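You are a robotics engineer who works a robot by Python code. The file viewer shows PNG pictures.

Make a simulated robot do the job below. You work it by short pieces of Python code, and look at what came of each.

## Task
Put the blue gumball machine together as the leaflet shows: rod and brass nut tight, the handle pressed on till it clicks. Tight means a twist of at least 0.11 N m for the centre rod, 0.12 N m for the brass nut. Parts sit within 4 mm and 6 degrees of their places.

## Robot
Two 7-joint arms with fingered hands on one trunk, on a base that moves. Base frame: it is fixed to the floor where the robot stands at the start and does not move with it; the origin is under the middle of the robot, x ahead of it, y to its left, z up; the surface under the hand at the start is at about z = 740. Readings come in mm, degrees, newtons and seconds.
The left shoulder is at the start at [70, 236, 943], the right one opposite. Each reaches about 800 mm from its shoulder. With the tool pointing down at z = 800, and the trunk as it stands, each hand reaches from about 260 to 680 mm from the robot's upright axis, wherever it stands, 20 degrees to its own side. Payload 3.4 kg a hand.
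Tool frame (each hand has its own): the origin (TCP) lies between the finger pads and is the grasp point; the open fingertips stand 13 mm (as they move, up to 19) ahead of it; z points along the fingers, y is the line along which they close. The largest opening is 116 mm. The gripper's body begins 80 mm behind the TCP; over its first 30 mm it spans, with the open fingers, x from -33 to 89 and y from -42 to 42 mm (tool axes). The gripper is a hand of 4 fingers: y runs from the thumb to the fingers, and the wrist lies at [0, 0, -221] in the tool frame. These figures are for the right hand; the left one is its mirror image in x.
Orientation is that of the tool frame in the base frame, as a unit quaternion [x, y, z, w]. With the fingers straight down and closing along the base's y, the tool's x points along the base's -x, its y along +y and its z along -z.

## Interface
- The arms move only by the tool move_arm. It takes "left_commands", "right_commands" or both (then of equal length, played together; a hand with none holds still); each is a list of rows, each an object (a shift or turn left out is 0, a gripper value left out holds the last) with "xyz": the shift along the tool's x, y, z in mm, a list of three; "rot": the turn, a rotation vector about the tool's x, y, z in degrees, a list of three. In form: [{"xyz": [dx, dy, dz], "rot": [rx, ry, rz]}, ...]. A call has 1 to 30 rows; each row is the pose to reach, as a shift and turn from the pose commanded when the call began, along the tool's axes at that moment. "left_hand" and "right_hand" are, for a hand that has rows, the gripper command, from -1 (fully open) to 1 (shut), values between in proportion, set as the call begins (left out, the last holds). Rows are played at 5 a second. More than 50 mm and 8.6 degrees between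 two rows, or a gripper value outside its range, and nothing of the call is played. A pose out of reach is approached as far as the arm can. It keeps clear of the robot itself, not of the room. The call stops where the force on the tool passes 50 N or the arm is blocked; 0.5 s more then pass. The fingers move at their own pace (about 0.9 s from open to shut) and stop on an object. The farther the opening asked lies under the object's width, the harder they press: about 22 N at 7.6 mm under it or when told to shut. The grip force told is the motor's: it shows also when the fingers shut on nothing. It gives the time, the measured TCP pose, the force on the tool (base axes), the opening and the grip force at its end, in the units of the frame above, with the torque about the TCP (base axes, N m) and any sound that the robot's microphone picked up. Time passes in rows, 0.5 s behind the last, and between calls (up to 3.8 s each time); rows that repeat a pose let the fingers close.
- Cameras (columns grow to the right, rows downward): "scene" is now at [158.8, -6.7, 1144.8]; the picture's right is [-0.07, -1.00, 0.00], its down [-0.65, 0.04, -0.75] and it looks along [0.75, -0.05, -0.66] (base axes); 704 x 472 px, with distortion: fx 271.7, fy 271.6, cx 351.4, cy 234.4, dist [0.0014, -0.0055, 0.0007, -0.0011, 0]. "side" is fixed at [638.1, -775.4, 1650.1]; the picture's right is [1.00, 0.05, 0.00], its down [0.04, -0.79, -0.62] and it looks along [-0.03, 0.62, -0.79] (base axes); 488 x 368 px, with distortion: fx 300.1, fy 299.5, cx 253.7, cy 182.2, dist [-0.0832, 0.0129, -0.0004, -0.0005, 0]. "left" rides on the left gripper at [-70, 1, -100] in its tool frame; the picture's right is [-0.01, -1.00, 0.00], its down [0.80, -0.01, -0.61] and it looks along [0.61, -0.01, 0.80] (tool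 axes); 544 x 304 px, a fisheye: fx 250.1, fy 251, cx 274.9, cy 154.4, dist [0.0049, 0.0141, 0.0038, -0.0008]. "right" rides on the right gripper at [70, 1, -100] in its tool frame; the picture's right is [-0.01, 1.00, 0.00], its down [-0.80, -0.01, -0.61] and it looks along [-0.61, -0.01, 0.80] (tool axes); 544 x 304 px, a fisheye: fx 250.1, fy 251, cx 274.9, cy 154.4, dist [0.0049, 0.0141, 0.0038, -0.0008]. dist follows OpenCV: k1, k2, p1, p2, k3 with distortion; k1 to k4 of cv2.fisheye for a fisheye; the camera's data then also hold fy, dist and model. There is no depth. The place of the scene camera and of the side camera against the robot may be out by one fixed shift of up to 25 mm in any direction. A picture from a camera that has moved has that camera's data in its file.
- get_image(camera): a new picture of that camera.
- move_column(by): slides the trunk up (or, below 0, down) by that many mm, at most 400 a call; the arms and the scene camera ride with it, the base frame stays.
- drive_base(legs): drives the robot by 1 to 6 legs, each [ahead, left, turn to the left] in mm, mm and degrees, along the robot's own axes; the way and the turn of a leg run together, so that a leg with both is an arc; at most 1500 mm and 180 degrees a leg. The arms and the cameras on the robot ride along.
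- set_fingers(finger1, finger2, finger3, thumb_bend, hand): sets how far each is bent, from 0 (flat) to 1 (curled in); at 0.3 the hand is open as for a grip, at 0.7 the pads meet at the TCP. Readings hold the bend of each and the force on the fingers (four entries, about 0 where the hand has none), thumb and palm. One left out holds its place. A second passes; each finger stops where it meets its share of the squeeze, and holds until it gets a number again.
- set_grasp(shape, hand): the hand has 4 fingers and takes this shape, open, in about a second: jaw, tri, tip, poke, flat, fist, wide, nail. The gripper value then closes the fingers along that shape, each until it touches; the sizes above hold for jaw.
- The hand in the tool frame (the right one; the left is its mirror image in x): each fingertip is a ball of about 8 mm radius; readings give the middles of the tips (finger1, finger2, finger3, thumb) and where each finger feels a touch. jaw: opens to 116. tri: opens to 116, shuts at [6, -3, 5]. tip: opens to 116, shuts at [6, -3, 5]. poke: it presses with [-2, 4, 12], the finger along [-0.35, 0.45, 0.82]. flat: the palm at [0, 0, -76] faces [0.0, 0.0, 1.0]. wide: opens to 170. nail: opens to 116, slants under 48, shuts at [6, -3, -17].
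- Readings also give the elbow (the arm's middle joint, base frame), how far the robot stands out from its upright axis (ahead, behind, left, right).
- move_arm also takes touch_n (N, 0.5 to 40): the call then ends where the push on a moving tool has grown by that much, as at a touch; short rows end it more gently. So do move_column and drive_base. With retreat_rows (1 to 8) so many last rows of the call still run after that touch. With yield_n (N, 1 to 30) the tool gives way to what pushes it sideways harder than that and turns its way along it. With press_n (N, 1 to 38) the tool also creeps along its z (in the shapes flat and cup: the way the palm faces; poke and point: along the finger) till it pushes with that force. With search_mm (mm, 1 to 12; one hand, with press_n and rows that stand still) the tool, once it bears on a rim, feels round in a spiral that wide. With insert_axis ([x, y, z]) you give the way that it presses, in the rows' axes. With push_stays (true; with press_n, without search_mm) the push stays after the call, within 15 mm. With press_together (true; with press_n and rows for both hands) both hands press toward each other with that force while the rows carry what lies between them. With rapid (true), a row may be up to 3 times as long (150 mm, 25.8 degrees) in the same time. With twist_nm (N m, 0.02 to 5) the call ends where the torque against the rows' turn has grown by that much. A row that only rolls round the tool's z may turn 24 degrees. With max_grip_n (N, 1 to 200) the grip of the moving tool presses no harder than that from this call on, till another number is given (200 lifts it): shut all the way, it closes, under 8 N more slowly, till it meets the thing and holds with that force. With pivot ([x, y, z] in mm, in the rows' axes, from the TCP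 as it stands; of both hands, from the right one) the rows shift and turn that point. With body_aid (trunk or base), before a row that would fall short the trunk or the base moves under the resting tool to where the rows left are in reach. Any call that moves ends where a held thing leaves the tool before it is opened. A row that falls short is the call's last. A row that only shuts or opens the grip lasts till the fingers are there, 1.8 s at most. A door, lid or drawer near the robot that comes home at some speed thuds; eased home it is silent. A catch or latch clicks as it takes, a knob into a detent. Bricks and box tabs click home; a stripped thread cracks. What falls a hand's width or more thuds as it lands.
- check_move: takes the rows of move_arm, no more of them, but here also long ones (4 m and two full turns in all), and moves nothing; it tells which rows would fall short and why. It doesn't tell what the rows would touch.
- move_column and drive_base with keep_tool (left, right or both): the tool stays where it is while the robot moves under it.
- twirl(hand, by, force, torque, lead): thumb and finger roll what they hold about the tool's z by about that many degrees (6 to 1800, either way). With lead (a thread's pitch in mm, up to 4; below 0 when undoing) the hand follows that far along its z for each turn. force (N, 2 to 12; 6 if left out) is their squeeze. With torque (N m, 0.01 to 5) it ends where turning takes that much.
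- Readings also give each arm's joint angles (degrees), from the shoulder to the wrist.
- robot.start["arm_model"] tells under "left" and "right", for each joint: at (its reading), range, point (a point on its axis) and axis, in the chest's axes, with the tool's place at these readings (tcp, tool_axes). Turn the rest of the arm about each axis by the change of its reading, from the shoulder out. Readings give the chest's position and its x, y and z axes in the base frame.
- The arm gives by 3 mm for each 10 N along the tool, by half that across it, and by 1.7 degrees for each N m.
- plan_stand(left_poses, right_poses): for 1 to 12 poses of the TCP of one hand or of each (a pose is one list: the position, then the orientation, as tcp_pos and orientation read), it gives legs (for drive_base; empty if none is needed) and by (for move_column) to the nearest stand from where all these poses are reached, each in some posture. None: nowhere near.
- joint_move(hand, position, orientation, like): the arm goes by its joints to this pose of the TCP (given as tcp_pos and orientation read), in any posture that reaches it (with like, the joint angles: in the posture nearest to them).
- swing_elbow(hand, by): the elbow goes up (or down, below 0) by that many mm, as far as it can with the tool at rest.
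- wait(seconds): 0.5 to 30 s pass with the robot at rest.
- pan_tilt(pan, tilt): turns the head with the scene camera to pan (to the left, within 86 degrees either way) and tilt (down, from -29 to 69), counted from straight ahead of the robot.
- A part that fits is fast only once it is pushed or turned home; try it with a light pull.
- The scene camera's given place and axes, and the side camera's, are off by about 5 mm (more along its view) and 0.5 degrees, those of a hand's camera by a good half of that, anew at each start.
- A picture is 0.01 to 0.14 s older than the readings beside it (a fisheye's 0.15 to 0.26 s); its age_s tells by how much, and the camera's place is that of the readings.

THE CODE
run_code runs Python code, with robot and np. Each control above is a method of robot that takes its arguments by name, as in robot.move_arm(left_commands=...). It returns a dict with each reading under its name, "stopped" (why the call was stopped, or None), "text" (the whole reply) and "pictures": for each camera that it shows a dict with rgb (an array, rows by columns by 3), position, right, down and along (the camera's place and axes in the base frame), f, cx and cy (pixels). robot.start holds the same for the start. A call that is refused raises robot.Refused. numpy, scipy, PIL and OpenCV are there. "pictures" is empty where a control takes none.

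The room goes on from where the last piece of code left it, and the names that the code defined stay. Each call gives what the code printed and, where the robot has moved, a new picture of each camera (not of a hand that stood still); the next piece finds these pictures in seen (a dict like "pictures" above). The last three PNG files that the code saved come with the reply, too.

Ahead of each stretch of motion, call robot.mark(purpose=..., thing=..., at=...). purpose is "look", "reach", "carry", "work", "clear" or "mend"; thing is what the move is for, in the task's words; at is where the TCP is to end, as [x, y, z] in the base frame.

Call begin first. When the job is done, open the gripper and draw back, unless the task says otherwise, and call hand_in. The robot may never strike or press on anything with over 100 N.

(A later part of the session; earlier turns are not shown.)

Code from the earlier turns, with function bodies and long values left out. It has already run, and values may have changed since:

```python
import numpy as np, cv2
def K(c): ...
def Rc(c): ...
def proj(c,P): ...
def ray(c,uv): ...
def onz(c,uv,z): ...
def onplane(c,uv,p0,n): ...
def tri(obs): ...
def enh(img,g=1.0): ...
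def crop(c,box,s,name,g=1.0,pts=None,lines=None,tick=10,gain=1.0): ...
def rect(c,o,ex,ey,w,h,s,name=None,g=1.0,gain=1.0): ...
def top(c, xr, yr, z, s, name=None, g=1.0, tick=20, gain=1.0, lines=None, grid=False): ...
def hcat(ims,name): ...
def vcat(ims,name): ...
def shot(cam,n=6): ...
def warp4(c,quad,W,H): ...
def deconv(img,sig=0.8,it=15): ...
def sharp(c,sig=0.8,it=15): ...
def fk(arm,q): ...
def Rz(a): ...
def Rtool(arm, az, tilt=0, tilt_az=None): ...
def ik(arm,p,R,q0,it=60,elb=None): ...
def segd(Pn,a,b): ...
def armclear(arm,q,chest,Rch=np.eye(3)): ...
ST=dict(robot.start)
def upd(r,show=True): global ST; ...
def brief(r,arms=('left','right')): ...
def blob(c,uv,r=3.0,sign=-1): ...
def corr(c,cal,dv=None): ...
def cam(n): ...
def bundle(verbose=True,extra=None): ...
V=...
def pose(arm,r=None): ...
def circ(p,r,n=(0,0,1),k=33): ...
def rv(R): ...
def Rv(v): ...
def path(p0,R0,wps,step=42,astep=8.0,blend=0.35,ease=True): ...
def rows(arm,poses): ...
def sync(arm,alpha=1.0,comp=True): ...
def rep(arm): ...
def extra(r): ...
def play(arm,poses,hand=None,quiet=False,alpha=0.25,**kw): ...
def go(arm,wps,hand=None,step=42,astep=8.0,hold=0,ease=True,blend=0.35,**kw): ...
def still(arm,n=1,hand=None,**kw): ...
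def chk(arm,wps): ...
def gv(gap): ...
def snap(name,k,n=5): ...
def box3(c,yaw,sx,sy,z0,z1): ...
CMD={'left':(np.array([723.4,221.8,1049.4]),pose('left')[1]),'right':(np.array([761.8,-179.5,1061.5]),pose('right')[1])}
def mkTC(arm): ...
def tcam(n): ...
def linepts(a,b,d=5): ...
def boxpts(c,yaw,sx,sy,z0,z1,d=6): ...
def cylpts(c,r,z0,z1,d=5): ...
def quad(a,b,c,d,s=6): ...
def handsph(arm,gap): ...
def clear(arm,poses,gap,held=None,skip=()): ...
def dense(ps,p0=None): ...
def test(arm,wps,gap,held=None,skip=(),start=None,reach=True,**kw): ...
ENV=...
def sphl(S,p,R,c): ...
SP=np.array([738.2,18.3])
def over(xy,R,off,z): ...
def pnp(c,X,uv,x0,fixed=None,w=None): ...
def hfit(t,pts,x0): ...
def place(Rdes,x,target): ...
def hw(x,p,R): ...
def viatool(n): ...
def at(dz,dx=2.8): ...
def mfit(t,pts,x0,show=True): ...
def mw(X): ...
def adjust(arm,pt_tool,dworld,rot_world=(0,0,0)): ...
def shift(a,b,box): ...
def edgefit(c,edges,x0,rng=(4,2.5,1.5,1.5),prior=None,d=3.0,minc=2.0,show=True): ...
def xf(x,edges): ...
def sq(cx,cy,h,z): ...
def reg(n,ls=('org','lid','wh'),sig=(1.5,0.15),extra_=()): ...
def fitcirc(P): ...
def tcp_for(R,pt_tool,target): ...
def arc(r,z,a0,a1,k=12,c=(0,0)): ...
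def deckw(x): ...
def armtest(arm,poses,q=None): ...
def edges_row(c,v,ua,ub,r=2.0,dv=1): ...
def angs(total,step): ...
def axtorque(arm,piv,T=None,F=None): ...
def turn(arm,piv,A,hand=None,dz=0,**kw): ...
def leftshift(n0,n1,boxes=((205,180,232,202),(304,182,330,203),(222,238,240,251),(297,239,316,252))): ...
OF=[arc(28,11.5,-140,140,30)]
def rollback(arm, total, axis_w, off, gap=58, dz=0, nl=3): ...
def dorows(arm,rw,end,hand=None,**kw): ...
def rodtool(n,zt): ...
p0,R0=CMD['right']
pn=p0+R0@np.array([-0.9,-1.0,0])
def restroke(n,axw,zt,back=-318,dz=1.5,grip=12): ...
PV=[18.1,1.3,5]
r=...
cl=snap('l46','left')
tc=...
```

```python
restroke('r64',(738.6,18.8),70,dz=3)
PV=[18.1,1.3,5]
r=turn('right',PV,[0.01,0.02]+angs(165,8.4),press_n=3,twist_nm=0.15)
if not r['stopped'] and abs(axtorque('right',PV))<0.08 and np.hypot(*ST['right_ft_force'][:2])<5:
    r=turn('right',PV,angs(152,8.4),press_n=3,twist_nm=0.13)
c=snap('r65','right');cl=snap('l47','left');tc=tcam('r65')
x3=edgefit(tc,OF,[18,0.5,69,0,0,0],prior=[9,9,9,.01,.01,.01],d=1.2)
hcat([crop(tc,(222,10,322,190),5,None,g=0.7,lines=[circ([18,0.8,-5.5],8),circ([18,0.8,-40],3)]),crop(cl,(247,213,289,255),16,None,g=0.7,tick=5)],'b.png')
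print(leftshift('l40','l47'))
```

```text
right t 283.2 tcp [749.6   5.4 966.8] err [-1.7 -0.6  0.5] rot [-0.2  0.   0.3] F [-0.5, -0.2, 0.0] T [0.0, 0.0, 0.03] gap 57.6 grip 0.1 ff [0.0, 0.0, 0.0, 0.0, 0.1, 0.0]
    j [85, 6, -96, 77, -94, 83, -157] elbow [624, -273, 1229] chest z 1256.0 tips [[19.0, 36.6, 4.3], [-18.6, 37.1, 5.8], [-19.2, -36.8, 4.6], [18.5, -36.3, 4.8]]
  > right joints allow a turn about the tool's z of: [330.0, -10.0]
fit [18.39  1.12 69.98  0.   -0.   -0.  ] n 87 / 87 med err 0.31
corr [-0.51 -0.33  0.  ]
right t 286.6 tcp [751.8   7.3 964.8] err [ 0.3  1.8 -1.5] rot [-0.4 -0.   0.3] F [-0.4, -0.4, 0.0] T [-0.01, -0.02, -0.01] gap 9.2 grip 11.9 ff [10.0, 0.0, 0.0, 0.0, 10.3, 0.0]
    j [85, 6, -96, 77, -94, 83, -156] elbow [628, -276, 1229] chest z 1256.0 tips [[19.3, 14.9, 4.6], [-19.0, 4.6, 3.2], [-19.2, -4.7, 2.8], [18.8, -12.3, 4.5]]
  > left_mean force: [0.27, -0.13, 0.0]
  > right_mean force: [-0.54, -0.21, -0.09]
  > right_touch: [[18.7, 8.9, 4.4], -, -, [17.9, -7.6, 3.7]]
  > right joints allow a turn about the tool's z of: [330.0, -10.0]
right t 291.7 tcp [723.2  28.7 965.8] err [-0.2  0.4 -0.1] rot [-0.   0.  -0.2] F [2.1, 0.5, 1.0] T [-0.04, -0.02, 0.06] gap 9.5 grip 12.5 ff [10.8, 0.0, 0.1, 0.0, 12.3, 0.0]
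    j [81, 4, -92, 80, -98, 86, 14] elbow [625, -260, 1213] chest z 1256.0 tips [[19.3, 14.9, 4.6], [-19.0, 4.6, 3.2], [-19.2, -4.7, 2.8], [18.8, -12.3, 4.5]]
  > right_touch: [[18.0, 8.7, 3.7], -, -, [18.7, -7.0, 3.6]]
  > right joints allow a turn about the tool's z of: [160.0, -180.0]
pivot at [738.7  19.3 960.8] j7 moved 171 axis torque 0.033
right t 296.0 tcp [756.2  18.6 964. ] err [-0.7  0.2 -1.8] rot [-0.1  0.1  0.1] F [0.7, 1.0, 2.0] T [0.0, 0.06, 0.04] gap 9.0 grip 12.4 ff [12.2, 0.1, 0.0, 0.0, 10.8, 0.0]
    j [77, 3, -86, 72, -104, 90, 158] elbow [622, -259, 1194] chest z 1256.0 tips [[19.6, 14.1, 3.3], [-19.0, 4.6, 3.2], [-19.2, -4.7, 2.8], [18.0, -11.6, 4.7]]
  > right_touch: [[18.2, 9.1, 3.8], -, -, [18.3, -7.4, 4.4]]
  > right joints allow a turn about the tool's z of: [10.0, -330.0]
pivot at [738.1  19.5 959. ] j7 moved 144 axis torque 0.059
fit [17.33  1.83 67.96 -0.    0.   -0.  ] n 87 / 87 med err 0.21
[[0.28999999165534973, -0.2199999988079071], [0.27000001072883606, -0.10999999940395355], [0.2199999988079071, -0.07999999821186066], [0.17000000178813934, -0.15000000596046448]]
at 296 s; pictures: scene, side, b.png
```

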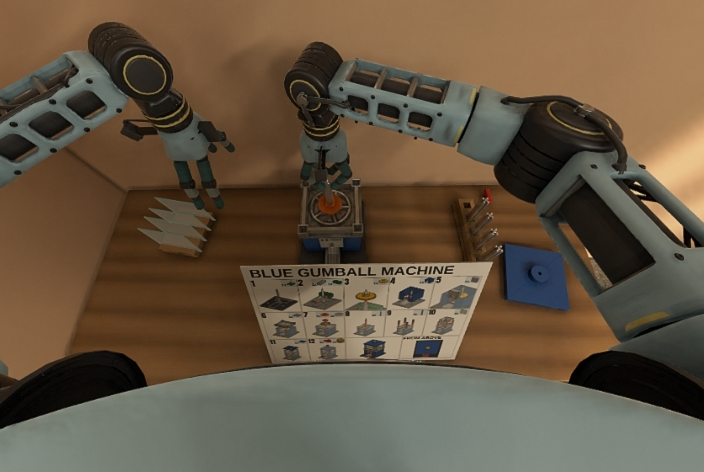

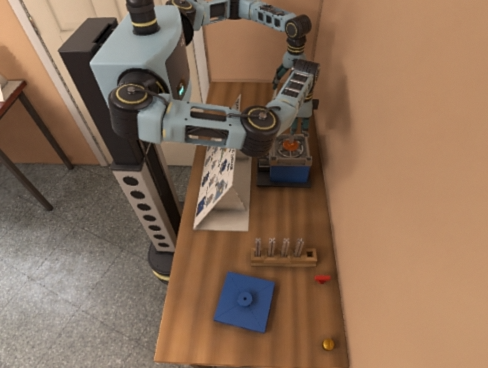

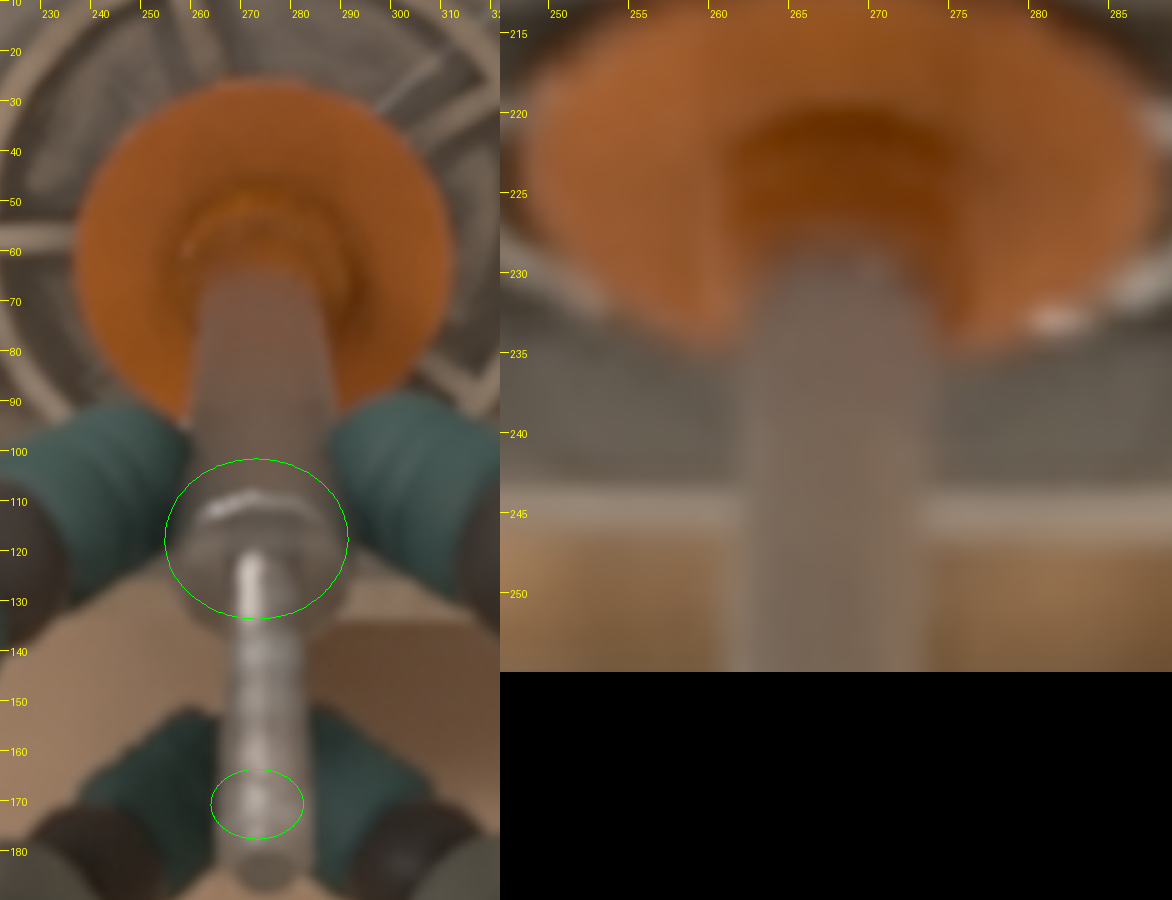

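```python
restroke('r66',(738.6,18.8),70,dz=3)
PV=[18.1,1.3,5]
r=turn('right',PV,[0.01]+angs(165,7),press_n=3,twist_nm=0.15)
if not r['stopped'] and abs(axtorque('right',PV))<0.08 and np.hypot(*ST['right_ft_force'][:2])<5:
    r=turn('right',PV,angs(152,7),press_n=3,twist_nm=0.13)
c=snap('r67','right');cl=snap('l48','left');tc=tcam('r67')
x3=edgefit(tc,OF,[18,0.5,69,0,0,0],prior=[9,9,9,.01,.01,.01],d=1.2)
hcat([crop(tc,(222,10,322,190),5,None,g=0.7,lines=[circ([18,0.8,-5.5],8),circ([18,0.8,-40],3)]),crop(cl,(247,213,289,255),16,None,g=0.7,tick=5)],'b.png')
print(leftshift('l40','l48'))
```

```text
right t 301.3 tcp [751.3   5.9 966.4] err [-0.3 -0.4 -0.6] rot [-0.1 -0.3 -0. ] F [-0.3, 0.1, 0.3] T [-0.02, -0.01, -0.01] gap 57.8 grip 0.1 ff [0.1, 0.0, 0.0, 0.0, 0.1, 0.1]
    j [85, 6, -96, 77, -94, 83, -157] elbow [628, -271, 1228] chest z 1255.5 tips [[19.1, 37.3, 4.8], [-18.7, 37.4, 4.6], [-19.1, -36.8, 4.7], [18.0, -37.7, 4.8]]
  > right joints allow a turn about the tool's z of: [330.0, -10.0]
fit [18.91  0.11 69.85  0.   -0.   -0.  ] n 87 / 87 med err 0.22
corr [ 0.01 -1.34  0.  ]
right t 303.5 tcp [751.1   3.8 966.7] err [ 0.3 -1.6 -0.3] rot [-0.2  0.  -0.2] F [-0.2, -0.5, 0.6] T [0.04, 0.01, 0.02] gap 5.3 grip 0.0 ff [0.5, 0.0, 0.0, 0.0, 1.0, 0.0]
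    j [85, 6, -96, 77, -94, 83, -157] elbow [627, -273, 1231] chest z 1255.5 tips [[18.9, 18.0, 4.8], [-19.1, 11.0, 5.7], [-19.5, -7.3, 5.1], [18.8, -12.8, 5.1]]
  > left_mean force: [-0.1, 0.0, -0.24]
  > right_mean force: [0.04, -0.2, 0.08]
  > right_touch: [[17.5, 11.6, 5.6], -, -, [19.9, -4.3, 5.9]]
  > right joints allow a turn about the tool's z of: [330.0, -10.0]
right t 310.5 tcp [713.3  30.1 960.9] err [-9.   3.2 -6. ] rot [-0.1 -0.2  0.1] F [-21.5, 6.7, 1.8] T [0.0, -0.03, 0.0] gap 1.7 grip 12.4 ff [0.0, 0.1, 0.0, 0.0, 24.5, 0.1]
    j [81, 4, -93, 81, -98, 85, 14] elbow [621, -262, 1210] chest z 1256.3 tips [[19.1, 8.8, 1.9], [-19.5, 6.7, 3.7], [-19.2, -4.1, 3.4], [15.9, -2.5, 0.5]]
  > right_touch: [-, -, -, [20.4, -0.5, 0.4]]
  > right joints allow a turn about the tool's z of: [160.0, -180.0]
pivot at [729.  21. 956.] j7 moved 171 axis torque 0.089
fit [14.81  1.53 70.07  0.   -0.   -0.  ] n 36 / 87 med err 0.3
[[2.4600000381469727, -0.05999999865889549], [2.140000104904175, -0.3100000023841858], [1.9500000476837158, -0.11999999731779099], [1.6100000143051147, -0.3499999940395355]]
at 310 s; pictures: scene, right, side, b.png
```

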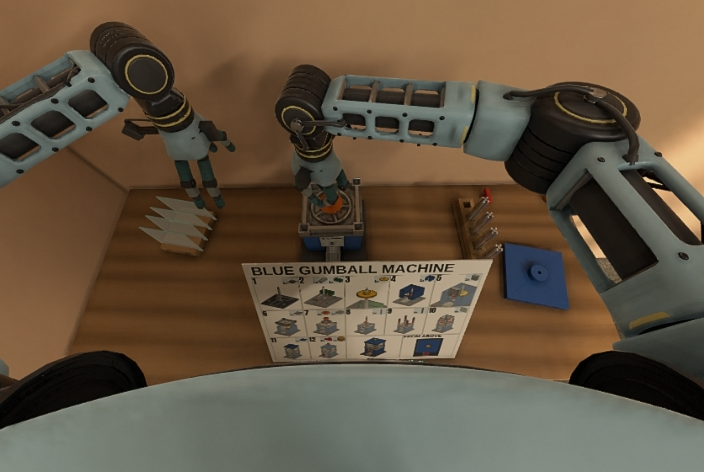

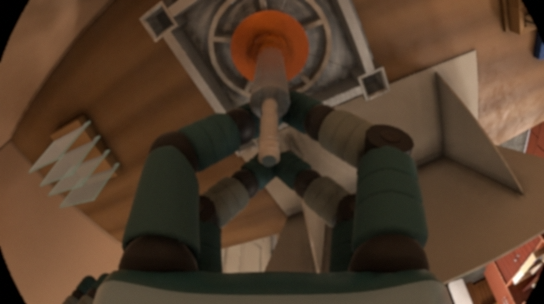

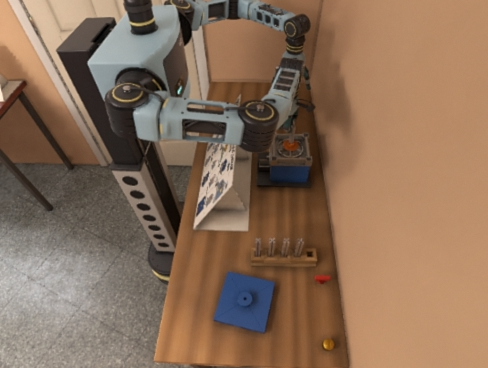

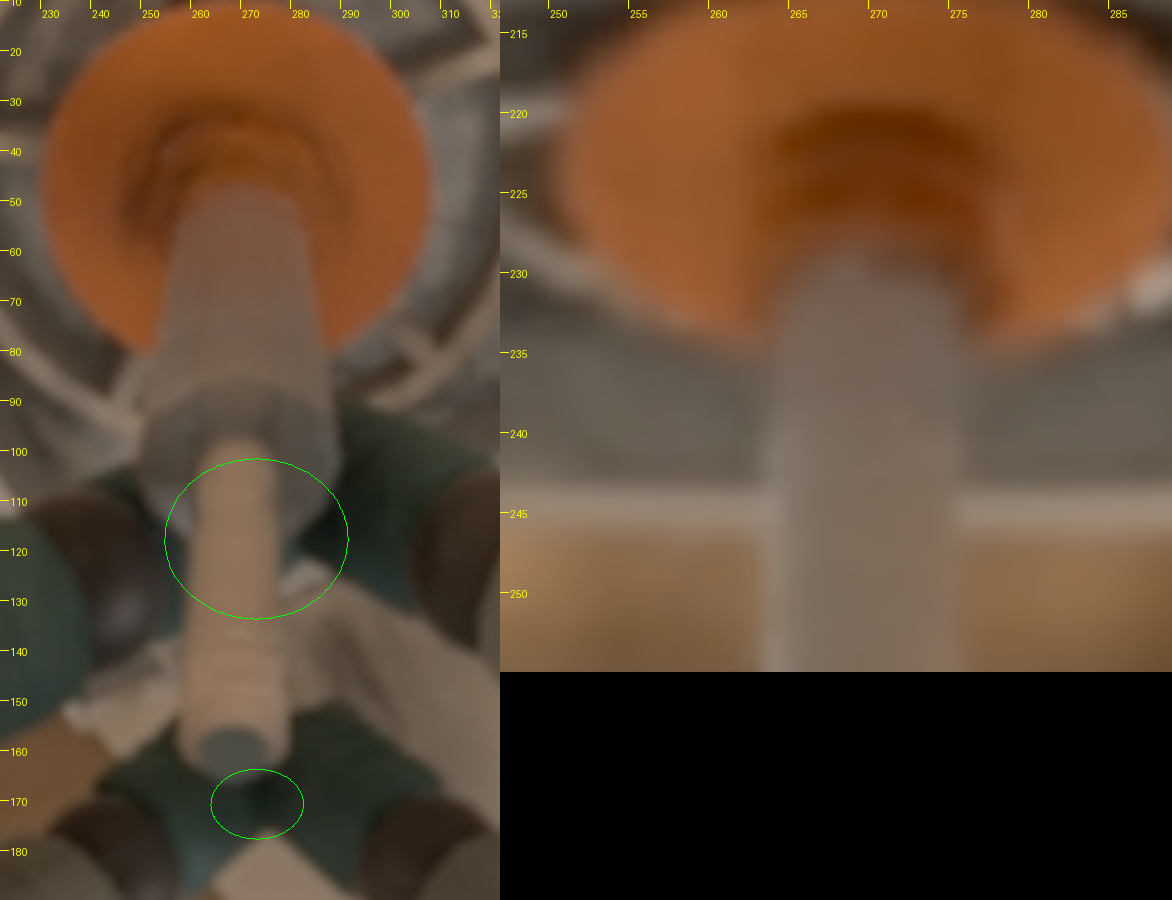

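```python
robot.mark(purpose="mend", thing="centre rod", at=[722.0,27.0,962.0])
r=robot.move_arm(right_commands=[{}]*3,right_hand=gv(50));upd(r,False);extra(r);sync('right',1.0);rep('right')
c=snap('r68','right');cl=snap('l49','left');tc=tcam('r68')
x3=edgefit(tc,OF,[18,0.5,65,0,0,0],prior=[9,9,9,.01,.01,.01],d=1.2,rng=(6,4,2.5,1.5))
hcat([crop(tc,(222,10,322,200),5,None,g=0.7,lines=[circ([18,0.8,-5.5],8),circ([18,0.8,-40],3)]),crop(cl,(197,165,337,295),7.5,None,g=0.7)],'b.png')
print(leftshift('l40','l49'))
```

```text
> left_mean force: [0.19, 0.02, 0.33]
  > right_mean force: [-1.06, 0.44, 0.22]
  > right joints allow a turn about the tool's z of: [160.0, -180.0]
right t 313.1 tcp [710.8  30.4 958.8] err [0. 0. 0.] rot [-0. -0. -0.] F [-0.5, -0.7, -0.5] T [-0.02, 0.01, -0.01] gap 50.2 grip 0.0 ff [0.1, 0.1, 0.0, 0.1, 0.0, 0.1]
    j [81, 3, -93, 82, -98, 86, 15] elbow [623, -261, 1212] chest z 1255.8 tips [[18.8, 32.9, 4.4], [-18.8, 33.2, 4.7], [-18.6, -33.1, 4.8], [19.3, -33.8, 4.4]]
fit [14.46  0.93 65.36  0.   -0.   -0.  ] n 38 / 87 med err 0.35
Traceback (most recent call last):
  File "code142", line 6, in <module>
    print(leftshift('l40','l49'))
          ~~~~~~~~~^^^^^^^^^^^^^
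  File "code128", line 20, in leftshift
    return [np.round(shift(V[n0][1],V[n1][1],b),2).tolist() for b in boxes]
                     ~~~~~^^^^^^^^^^^^^^^^^^^^^
  File "code77", line 5, in shift
    w=np.eye(2,3,dtype=np.float32);cv2.findTransformECC(A,B_,w,cv2.MOTION_TRANSLATION,(3,100,1e-6),None,1);return w[:,2].round(2)
                                   ~~~~~~~~~~~~~~~~~~~~^^^^^^^^^^^^^^^^^^^^^^^^^^^^^^^^^^^^^^^^^^^^^^^^^^^
cv2.error: OpenCV(4.12.0) /io/opencv/modules/video/src/ecc.cpp:589: error: (-7:Iterations do not converge) The algorithm stopped before its convergence. The correlation is going to be minimized. Images may be uncorrelated or non-overlapped in function 'findTransformECC'
at 313 s; pictures: scene, right, side, b.png
```

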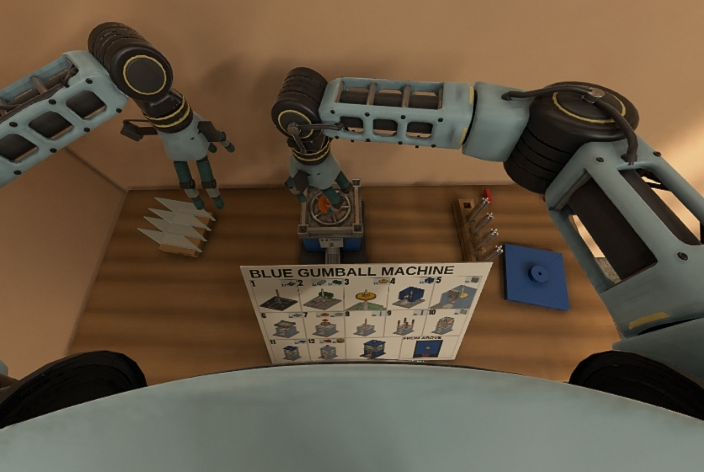

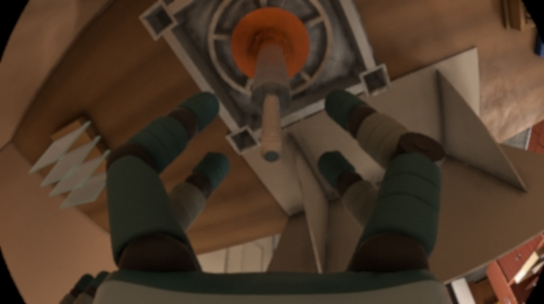

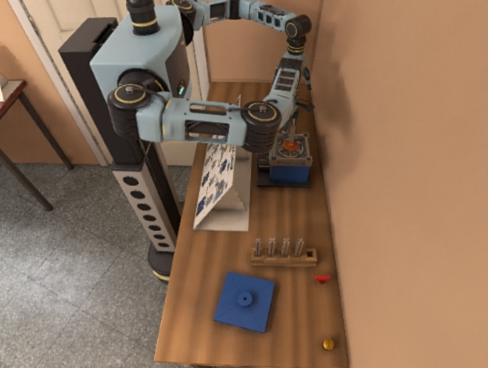

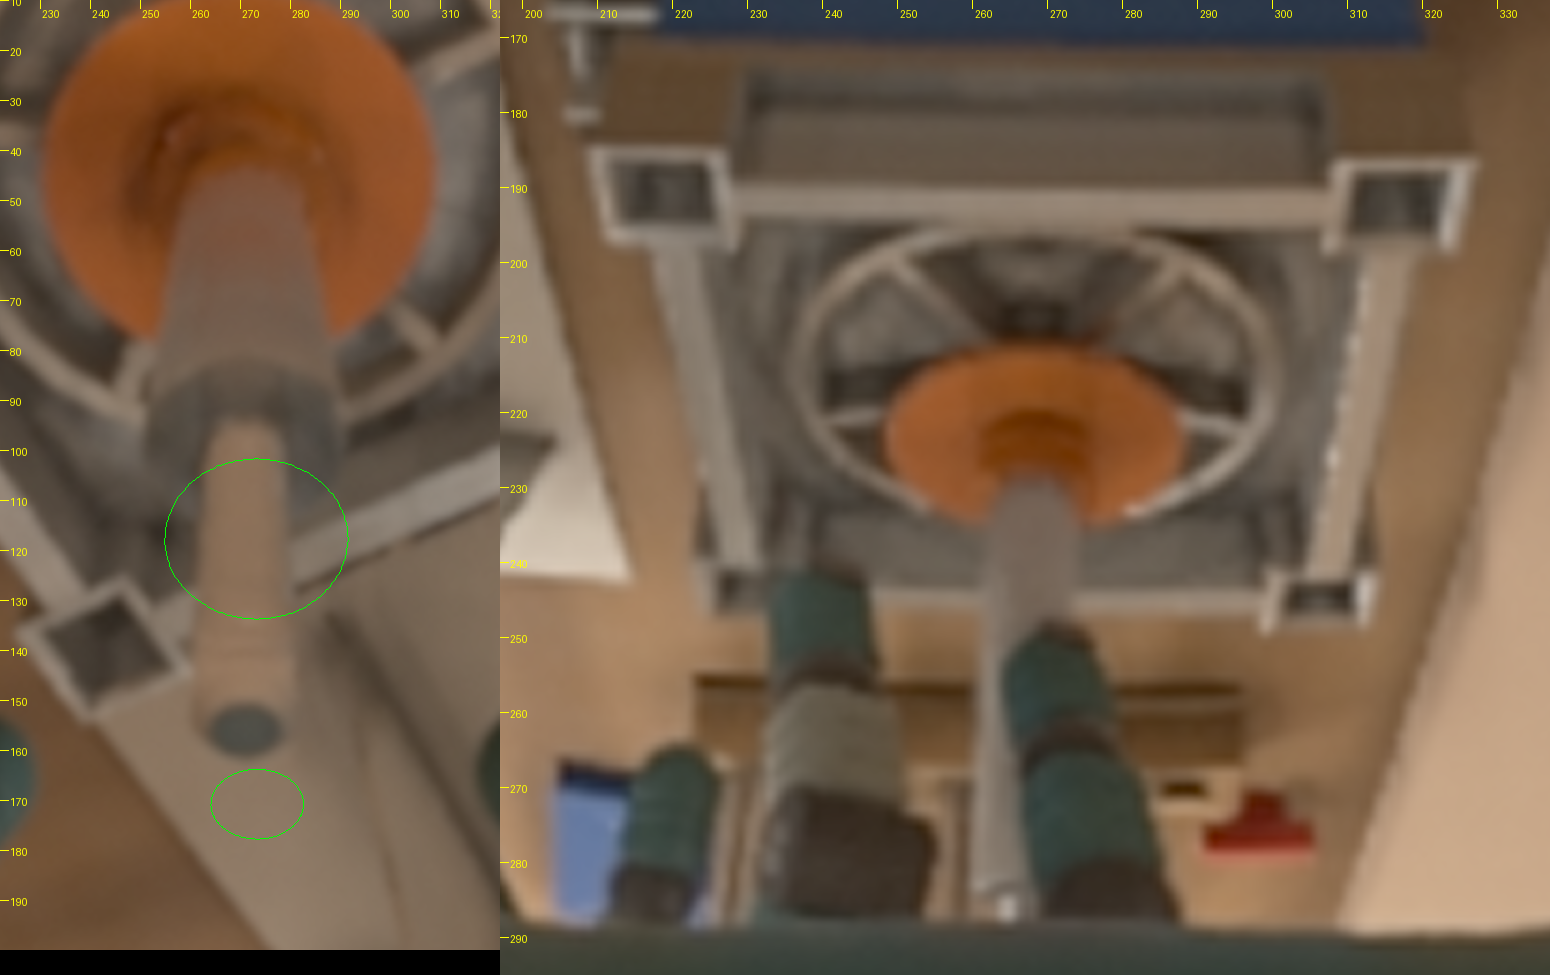

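```python
print(leftshift('l40','l49',((205,180,232,202),(304,182,330,203),(297,239,316,252))))
tc=tcam('r68')
x3=edgefit(tc,[arc(28,11.5,-140,-50,12),arc(28,11.5,50,140,12)],[28,0,63,0,0,0],prior=[9,9,9,.01,.01,.01],d=1.2,rng=(6,4,2.5,1.5))
p,R=pose('right');print(p+R@x3[:3])
for zt in (-14,-16):print(onz(tc,np.array([[270.8,98]]),zt),onz(tc,np.array([[271,156]]),zt-35))
crop(tc,(222,0,322,180),5,'b.png',g=0.7,lines=xf(x3,OF)+[circ([x3[0],x3[1],x3[2]-78],8),circ([x3[0],x3[1],x3[2]-113],2)])
```

```text
[[0.029999999329447746, -0.14000000059604645], [0.05000000074505806, -0.09000000357627869], [0.12999999523162842, -0.019999999552965164]]
fit [30.92 -1.7  65.77 -0.   -0.   -0.  ] n 66 / 66 med err 0.24
[739.29  18.1  893.06]
[[ 31.64   0.02 -14.  ]] [[ 31.12   0.31 -49.  ]]
[[ 32.55   0.05 -16.  ]] [[ 32.67   0.35 -51.  ]]
at 313 s; pictures: b.png
```

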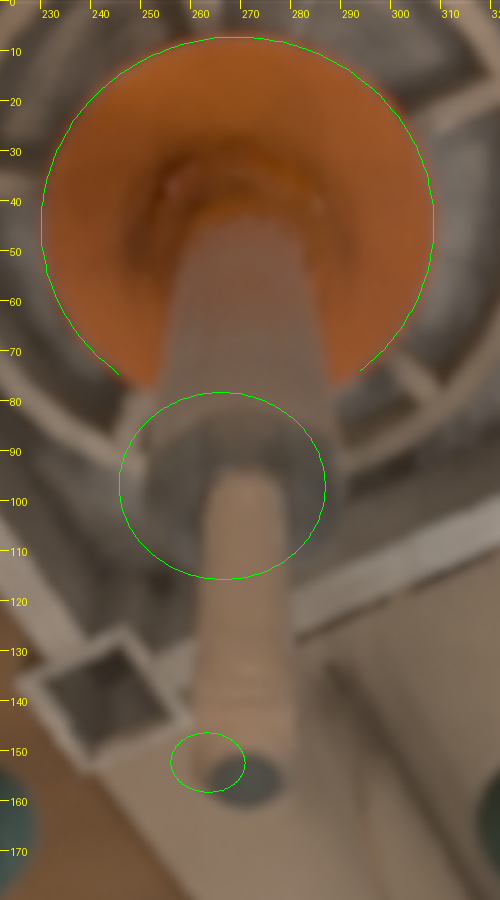

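```python
p0,R0=CMD['right']
pn=p0+R0@np.array([13.1,-1.1,-4])
go('right',[(pn,R0)],hand=gv(30),step=8,hold=1)
c=snap('r69','right');tc=tcam('r69')
x3=edgefit(tc,[arc(28,11.5,-140,-30,12),arc(28,11.5,30,140,12)],[18,0,69,0,0,0],prior=[9,9,9,.01,.01,.01],d=1.2,rng=(6,4,2.5,1.5))
crop(tc,(222,20,322,200),5,'b.png',g=0.7,lines=xf(x3,OF)+[circ([18.4,1.1,-10],8),circ([18.4,1.1,-45],2)])
```

```text
right t 314.4 tcp [734.7  21.7 963.4] err [11.6 -4.   0.6] rot [ 0. -0.  0.] F [0.2, -0.2, -0.2] T [0.02, 0.01, -0.01] gap 29.3 grip 0.0 ff [0.0, 0.1, 0.1, 0.0, 0.0, 0.0]
    j [82, 3, -92, 78, -98, 86, 10] elbow [622, -262, 1214] chest z 1255.8 tips [[19.6, 21.0, 4.0], [-18.9, 23.1, 3.4], [-19.8, -21.0, 3.7], [18.9, -21.8, 3.9]]
  > right joints allow a turn about the tool's z of: [160.0, -180.0]
fit [26.24  0.74 58.3  -0.    0.   -0.  ] n 43 / 88 med err 0.53
at 314 s; pictures: scene, right, side, b.png
```

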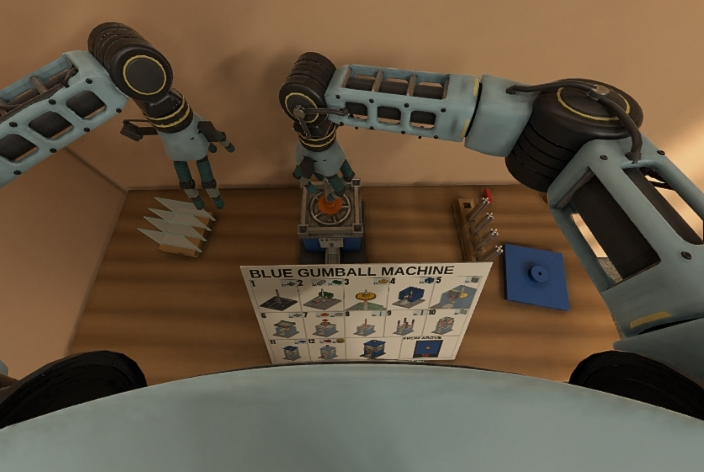

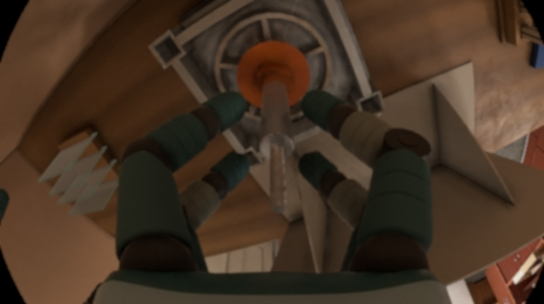

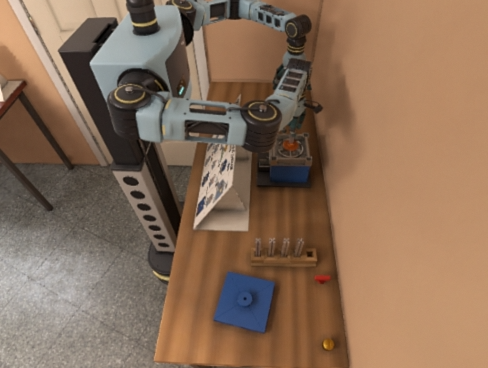

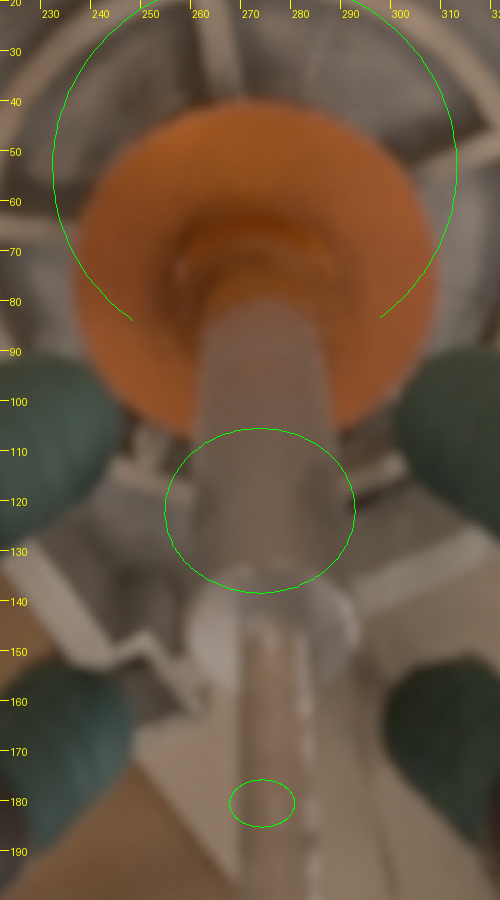

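```python
x3=edgefit(tc,[arc(28,11.5,-140,140,24)],[6,0,69,0,0,0],prior=[9,9,9,.01,.01,.01],d=1.2,rng=(6,4,2.5,1.5))
a=onz(tc,np.array([[276.5,147]]),x3[2]-79.5)[0];print(a,CMD['right'][0])
p0,R0=CMD['right']
pn=p0+R0@np.array([x3[0]+0.3-18.4,a[1]-1.1,0])
go('right',[(pn,R0)],step=8,hold=1)
c=snap('r70','right');tc=tcam('r70')
x3=edgefit(tc,[arc(28,11.5,-140,140,24)],[18,0,69,0,0,0],prior=[9,9,9,.01,.01,.01],d=1.2,rng=(6,4,2.5,1.5))
crop(tc,(222,20,322,200),5,'b.png',g=0.7,lines=xf(x3,OF)+[circ([18.4,1.1,-10],8),circ([18.4,1.1,-45],2)])
```

```text
fit [ 6.63  0.26 68.97  0.   -0.    0.  ] n 83 / 92 med err 0.26
[  6.28   2.07 -10.53] [734.7  21.7 963.4]
right t 315.3 tcp [723.   26.8 963.8] err [-1.   1.   0.4] rot [ 0. -0.  0.] F [0.0, 0.4, 0.3] T [0.01, -0.03, 0.03] gap 29.6 grip 0.1 ff [0.0, 0.0, 0.0, 0.0, 0.0, 0.0]
    j [82, 3, -93, 80, -98, 86, 13] elbow [625, -264, 1213] chest z 1255.8 tips [[18.8, 22.2, 3.5], [-18.9, 23.1, 3.4], [-18.9, -22.5, 4.0], [18.7, -23.1, 4.7]]
  > right joints allow a turn about the tool's z of: [160.0, -180.0]
fit [15.68 -0.75 69.07 -0.   -0.   -0.  ] n 90 / 92 med err 0.34
at 315 s; pictures: scene, right, side, b.png
```

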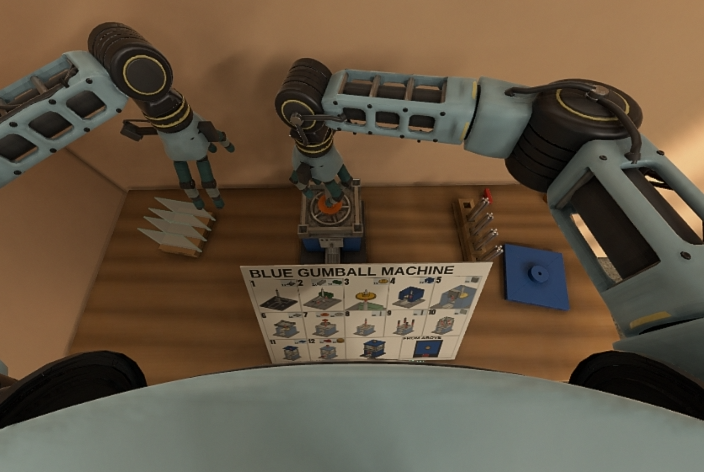

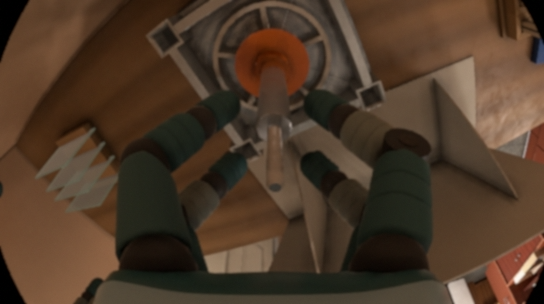

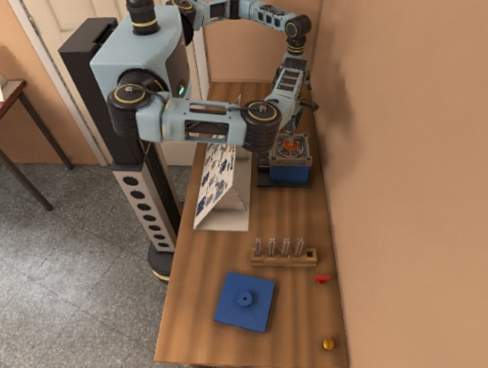

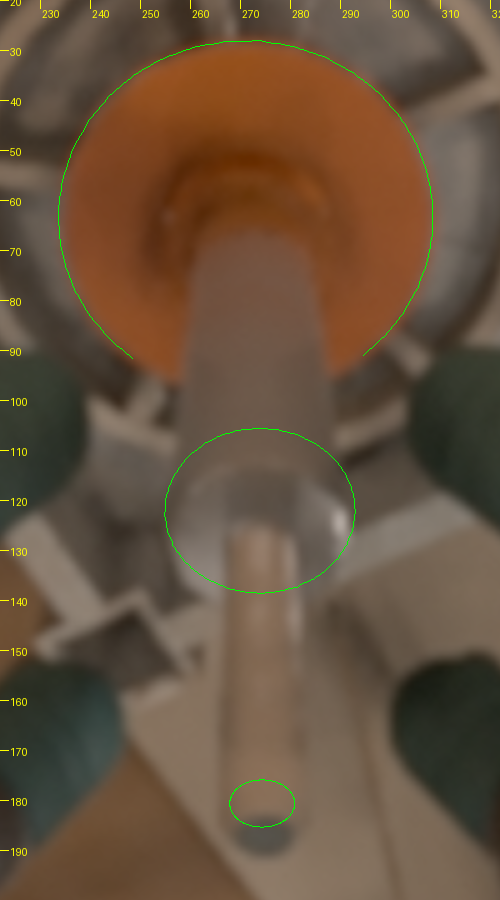

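```python
c=snap('r71','right');tc=tcam('r71');print(V['r71'][1]['age_s'])
x3=edgefit(tc,[arc(28,11.5,-140,140,24)],[17,0,69,0,0,0],prior=[9,9,9,.01,.01,.01],d=1.2,rng=(6,4,2.5,1.5))
print(onz(tc,np.array([[274.7,187]]),-44.5))
crop(tc,(222,20,322,200),5,'b.png',g=0.7,lines=xf(x3,OF)+[circ([18.4,1.1,-10],8),circ([18.4,1.1,-45],2)])
```

```text
0.24
fit [15.67 -0.75 69.1  -0.   -0.   -0.  ] n 90 / 92 med err 0.34
[[ 15.21   1.15 -44.5 ]]
at 315 s; pictures: b.png
```

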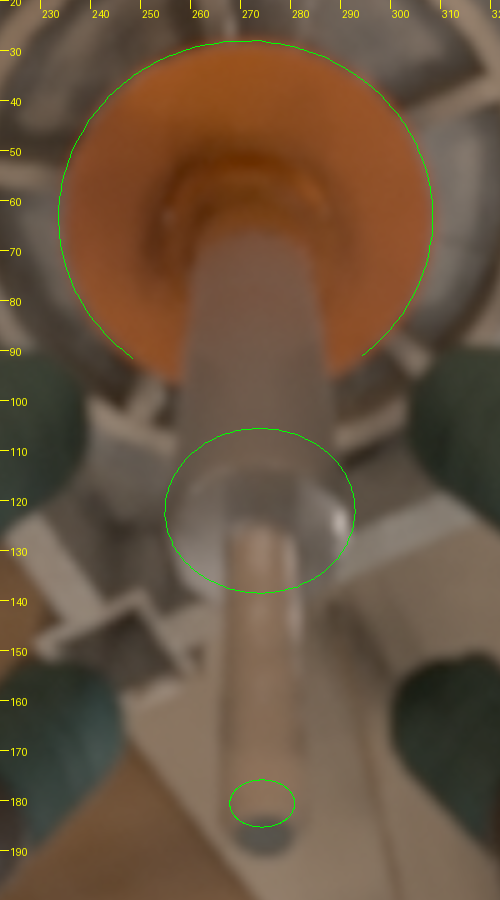

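```python
p0,R0=CMD['right']
play('right',[(p0+R0@np.array([-2.0,0,0]),R0)]*3)
c=snap('r71','right');tc=tcam('r71')
x3=edgefit(tc,[arc(28,11.5,-140,140,24)],[18,0,69,0,0,0],prior=[9,9,9,.01,.01,.01],d=1.2,rng=(6,4,2.5,1.5))
crop(tc,(222,20,322,200),5,'b.png',g=0.7,lines=xf(x3,OF)+[circ([18.4,1.1,-10],8),circ([18.4,1.1,-44.5],2)])
```

```text
right t 315.9 tcp [720.5  27.8 963.6] err [-1.4  0.9  0.1] rot [ 0. -0.  0.] F [0.7, -0.3, 0.9] T [0.02, -0.03, 0.01] gap 29.6 grip 0.1 ff [0.0, 0.1, 0.1, 0.1, 0.1, 0.1]
    j [82, 3, -92, 80, -98, 86, 13] elbow [624, -260, 1213] chest z 1255.8 tips [[18.8, 22.2, 3.5], [-18.9, 23.1, 3.4], [-18.9, -22.5, 4.0], [18.7, -23.1, 4.7]]
  > left_mean force: [0.17, -0.27, -0.35]
  > right_mean force: [0.29, 0.12, -0.03]
  > right joints allow a turn about the tool's z of: [160.0, -180.0]
fit [20.26 -0.37 68.91 -0.   -0.   -0.  ] n 92 / 92 med err 0.25
at 316 s; pictures: scene, side, b.png
```

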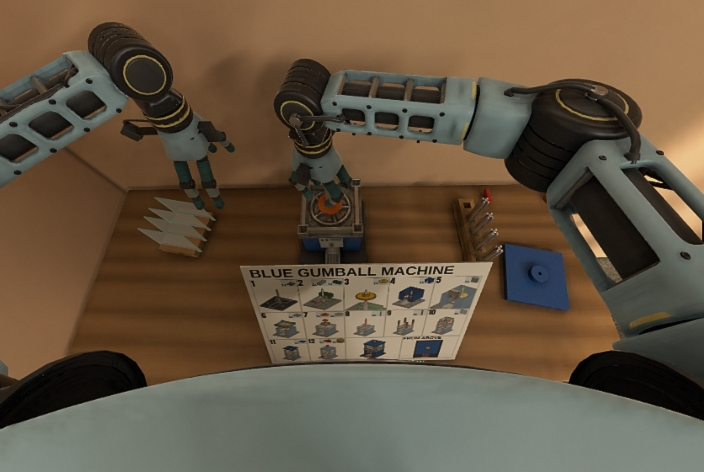

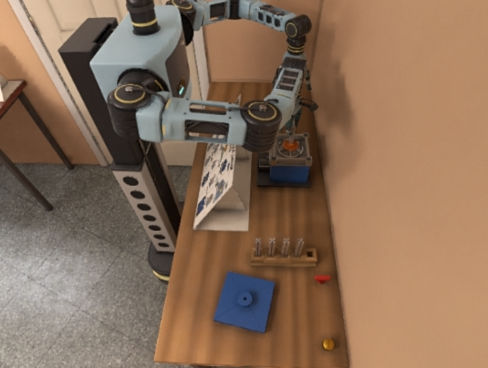

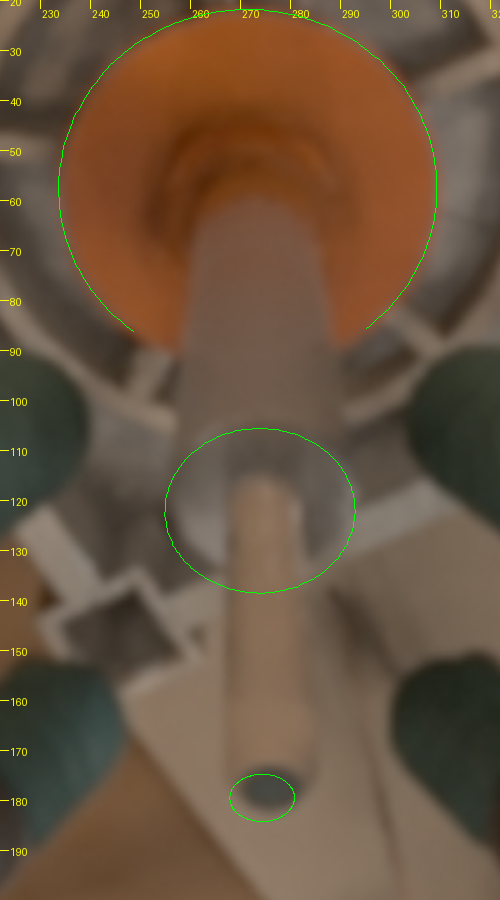

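```python
p0,R0=CMD['right']
play('right',[(p0+R0@np.array([0.8,0.3,0]),R0)]*8,hand=1.0,max_grip_n=22)
c=snap('r72','right');tc=tcam('r72')
x3=edgefit(tc,[arc(28,11.5,-140,140,24)],[18,0,69,0,0,0],prior=[9,9,9,.01,.01,.01],d=1.2,rng=(6,4,2.5,1.5))
crop(tc,(222,20,322,200),5,'b.png',g=0.7,lines=xf(x3,OF)+[circ([18.4,1.1,-10],8),circ([18.4,1.1,-44.5],2)])
```

```text
right t 319.0 tcp [722.6  26.3 964. ] err [ 0.5 -0.2  0.5] rot [0.1 0.2 0.2] F [2.0, 2.8, 0.3] T [0.0, 0.08, 0.05] gap 8.2 grip 21.8 ff [19.0, 0.1, 0.0, 0.0, 21.3, 0.1]
    j [82, 4, -93, 80, -98, 86, 13] elbow [624, -258, 1214] chest z 1257.6 tips [[18.4, 12.9, 3.5], [-18.0, 5.4, 4.0], [-18.5, -4.1, 3.7], [17.9, -12.0, 3.8]]
  > left_mean force: [0.03, -0.08, 0.21]
  > right_mean force: [0.36, 0.58, 0.2]
  > right_touch: [[18.5, 7.2, 4.4], -, -, [18.8, -7.7, 4.6]]
  > right joints allow a turn about the tool's z of: [160.0, -180.0]
fit [18.87 -0.97 67.94 -0.   -0.    0.  ] n 91 / 92 med err 0.2
at 319 s; pictures: scene, right, side, b.png
```

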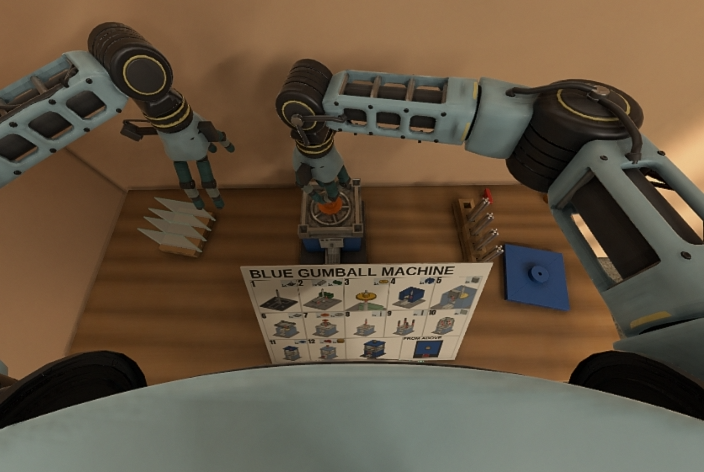

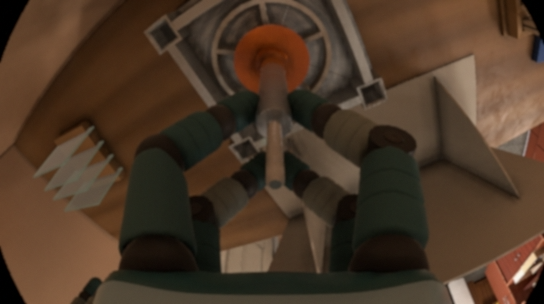

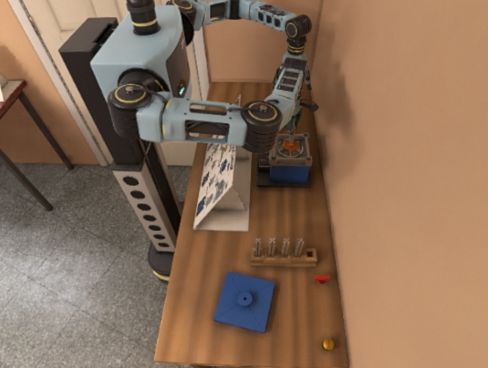

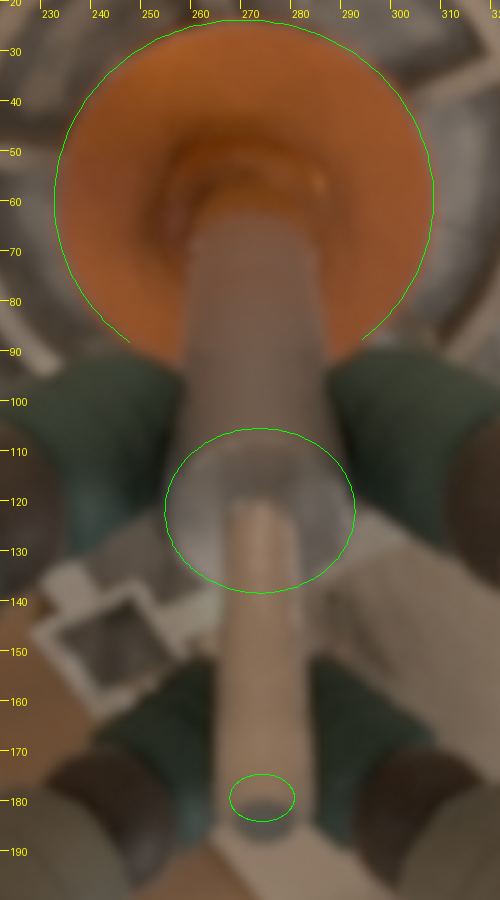

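```python
robot.mark(purpose="work", thing="centre rod", at=[727.0,34.0,964.0])
PV=[18.3,0.6,5]
print('before',round(axtorque('right',PV),3))
r=turn('right',PV,angs(30,3),twist_nm=0.17)
def meas(arm,piv,n=3):
    o=[]
    for i in range(n):
        r=robot.wait(seconds=0.5);upd(r,False);o.append(axtorque(arm,piv));extra(r) if r.get('stopped') else None
    print('axis torque',np.round(o,3),'mean',np.mean(o).round(3),'F',ST[arm+'_ft_force'],'touch',ST.get(arm+'_touch'),'ff',ST[arm+'_finger forces'])
meas('right',PV,2)
```

```text
before -0.012
right t 323.0 tcp [729.6  32.9 963.2] err [ 0.9 -0.5 -0.4] rot [0.4 0.1 0.3] F [0.3, 0.7, -0.5] T [0.08, 0.04, 0.2] gap 7.6 grip 22.0 ff [20.5, 0.0, 0.1, 0.1, 20.9, 0.0]
    j [81, 2, -91, 77, -99, 86, 41] elbow [626, -255, 1208] chest z 1257.6 tips [[18.4, 12.9, 3.5], [-18.0, 5.4, 4.0], [-18.5, -4.1, 3.7], [17.5, -11.9, 3.9]]
  > right_touch: [[18.7, 8.2, 3.5], -, -, [18.2, -8.2, 4.5]]
  > right joints allow a turn about the tool's z of: [130.0, -210.0]
pivot at [739.5  17.5 958.1] j7 moved 28 axis torque 0.188
axis torque [0.19 0.2 ] mean 0.197 F [-0.2, 0.0, -0.5] touch [[17.5, 7.6, 4.1], None, None, [18.2, -8.1, 4.5]] ff [20.5, 0.1, 0.1, 0.0, 21.0, 0.0]
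at 324 s; pictures: scene, right, side
```

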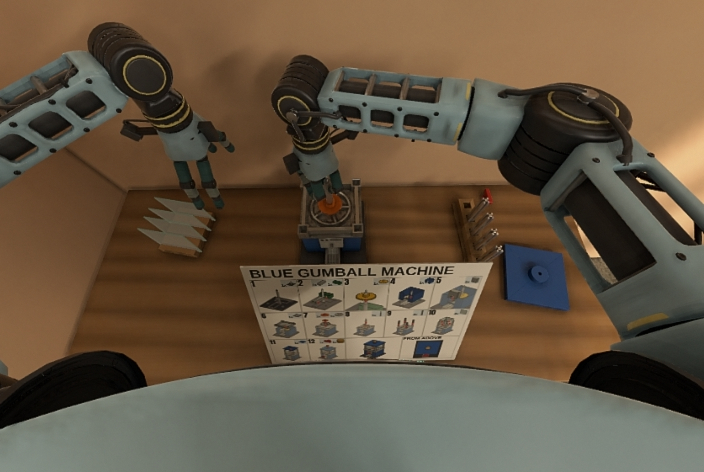

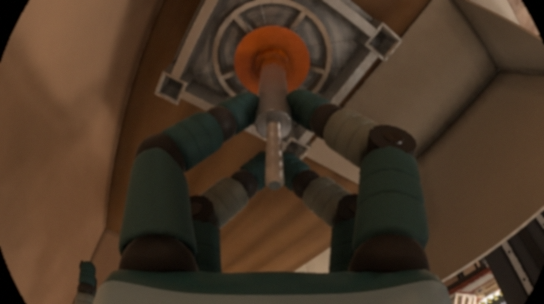

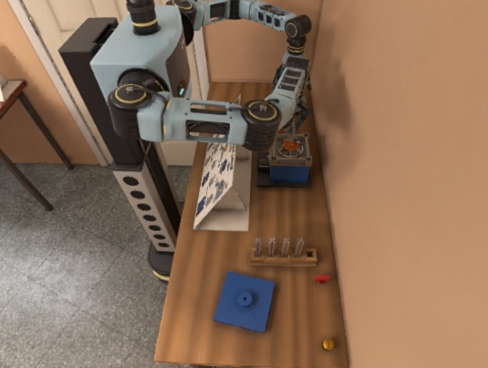

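```python
ENV['spindle']=np.concatenate([cylpts(SP,8,860,975),cylpts(SP,3,975,1010),cylpts(SP,28,880,896)])
p0,R0=CMD['right']
RP=Rtool('right',2.3);RM0=Rtool('right',1.7)
POSTS=[(634.2,-363.5),(675.7,-361.7),(718,-360.6),(760,-358.5)]
SOCK=[(798.4,82.2),(674.8,78.5),(802,-41.8),(678.5,-45.5)]
pa=over(POSTS[0],RP,(18.6,1),895)
W=[(p0+[0,0,66],R0),((700,-120,1030),Rtool('right',-30)),((640,-320,960),RP),(pa,RP)]
test('right',W,34)
armtest('right',path(*CMD['right'],W+[(pa-[0,0,37],RP)]))
for s in SOCK:
    chk('right',[(over(s,RM0,(18.6,1),1010),RM0),(over(s,RM0,(18.6,1),968),RM0)])
```

```text
clearance 29 rows {'spindle': (8, 0, [19.0, 25.0, 5.0]), 'post2': (36, 28, [19.0, 25.0, 5.0]), 'post3': (18, 28, [19.0, 25.0, 5.0])}
shoulder-wrist 299 487
every row is in reach
right 
min 14 (85, np.float64(0.0), [416.0, -540.0, 1227.0], [67, 82, -102, 123, -113, 63, -45])
end (85, np.float64(0.0), [416.0, -540.0, 1227.0], [67, 82, -102, 123, -113, 63, -45])
every row is in reach
right fingertips at the last pose, as now bent (base frame): [[800.0, 70.0, 965.0], [762.0, 76.0, 964.0], [761.0, 86.0, 965.0], [798.0, 95.0, 965.0]]
every row is in reach
right fingertips at the last pose, as now bent (base frame): [[676.0, 66.0, 964.0], [638.0, 72.0, 964.0], [638.0, 82.0, 964.0], [674.0, 91.0, 964.0]]
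every row is in reach
right fingertips at the last pose, as now bent (base frame): [[803.0, -54.0, 964.0], [765.0, -48.0, 964.0], [765.0, -38.0, 964.0], [801.0, -29.0, 964.0]]
every row is in reach
right fingertips at the last pose, as now bent (base frame): [[680.0, -58.0, 964.0], [641.0, -52.0, 964.0], [641.0, -42.0, 964.0], [678.0, -33.0, 964.0]]
at 324 s; pictures: scene, side
```

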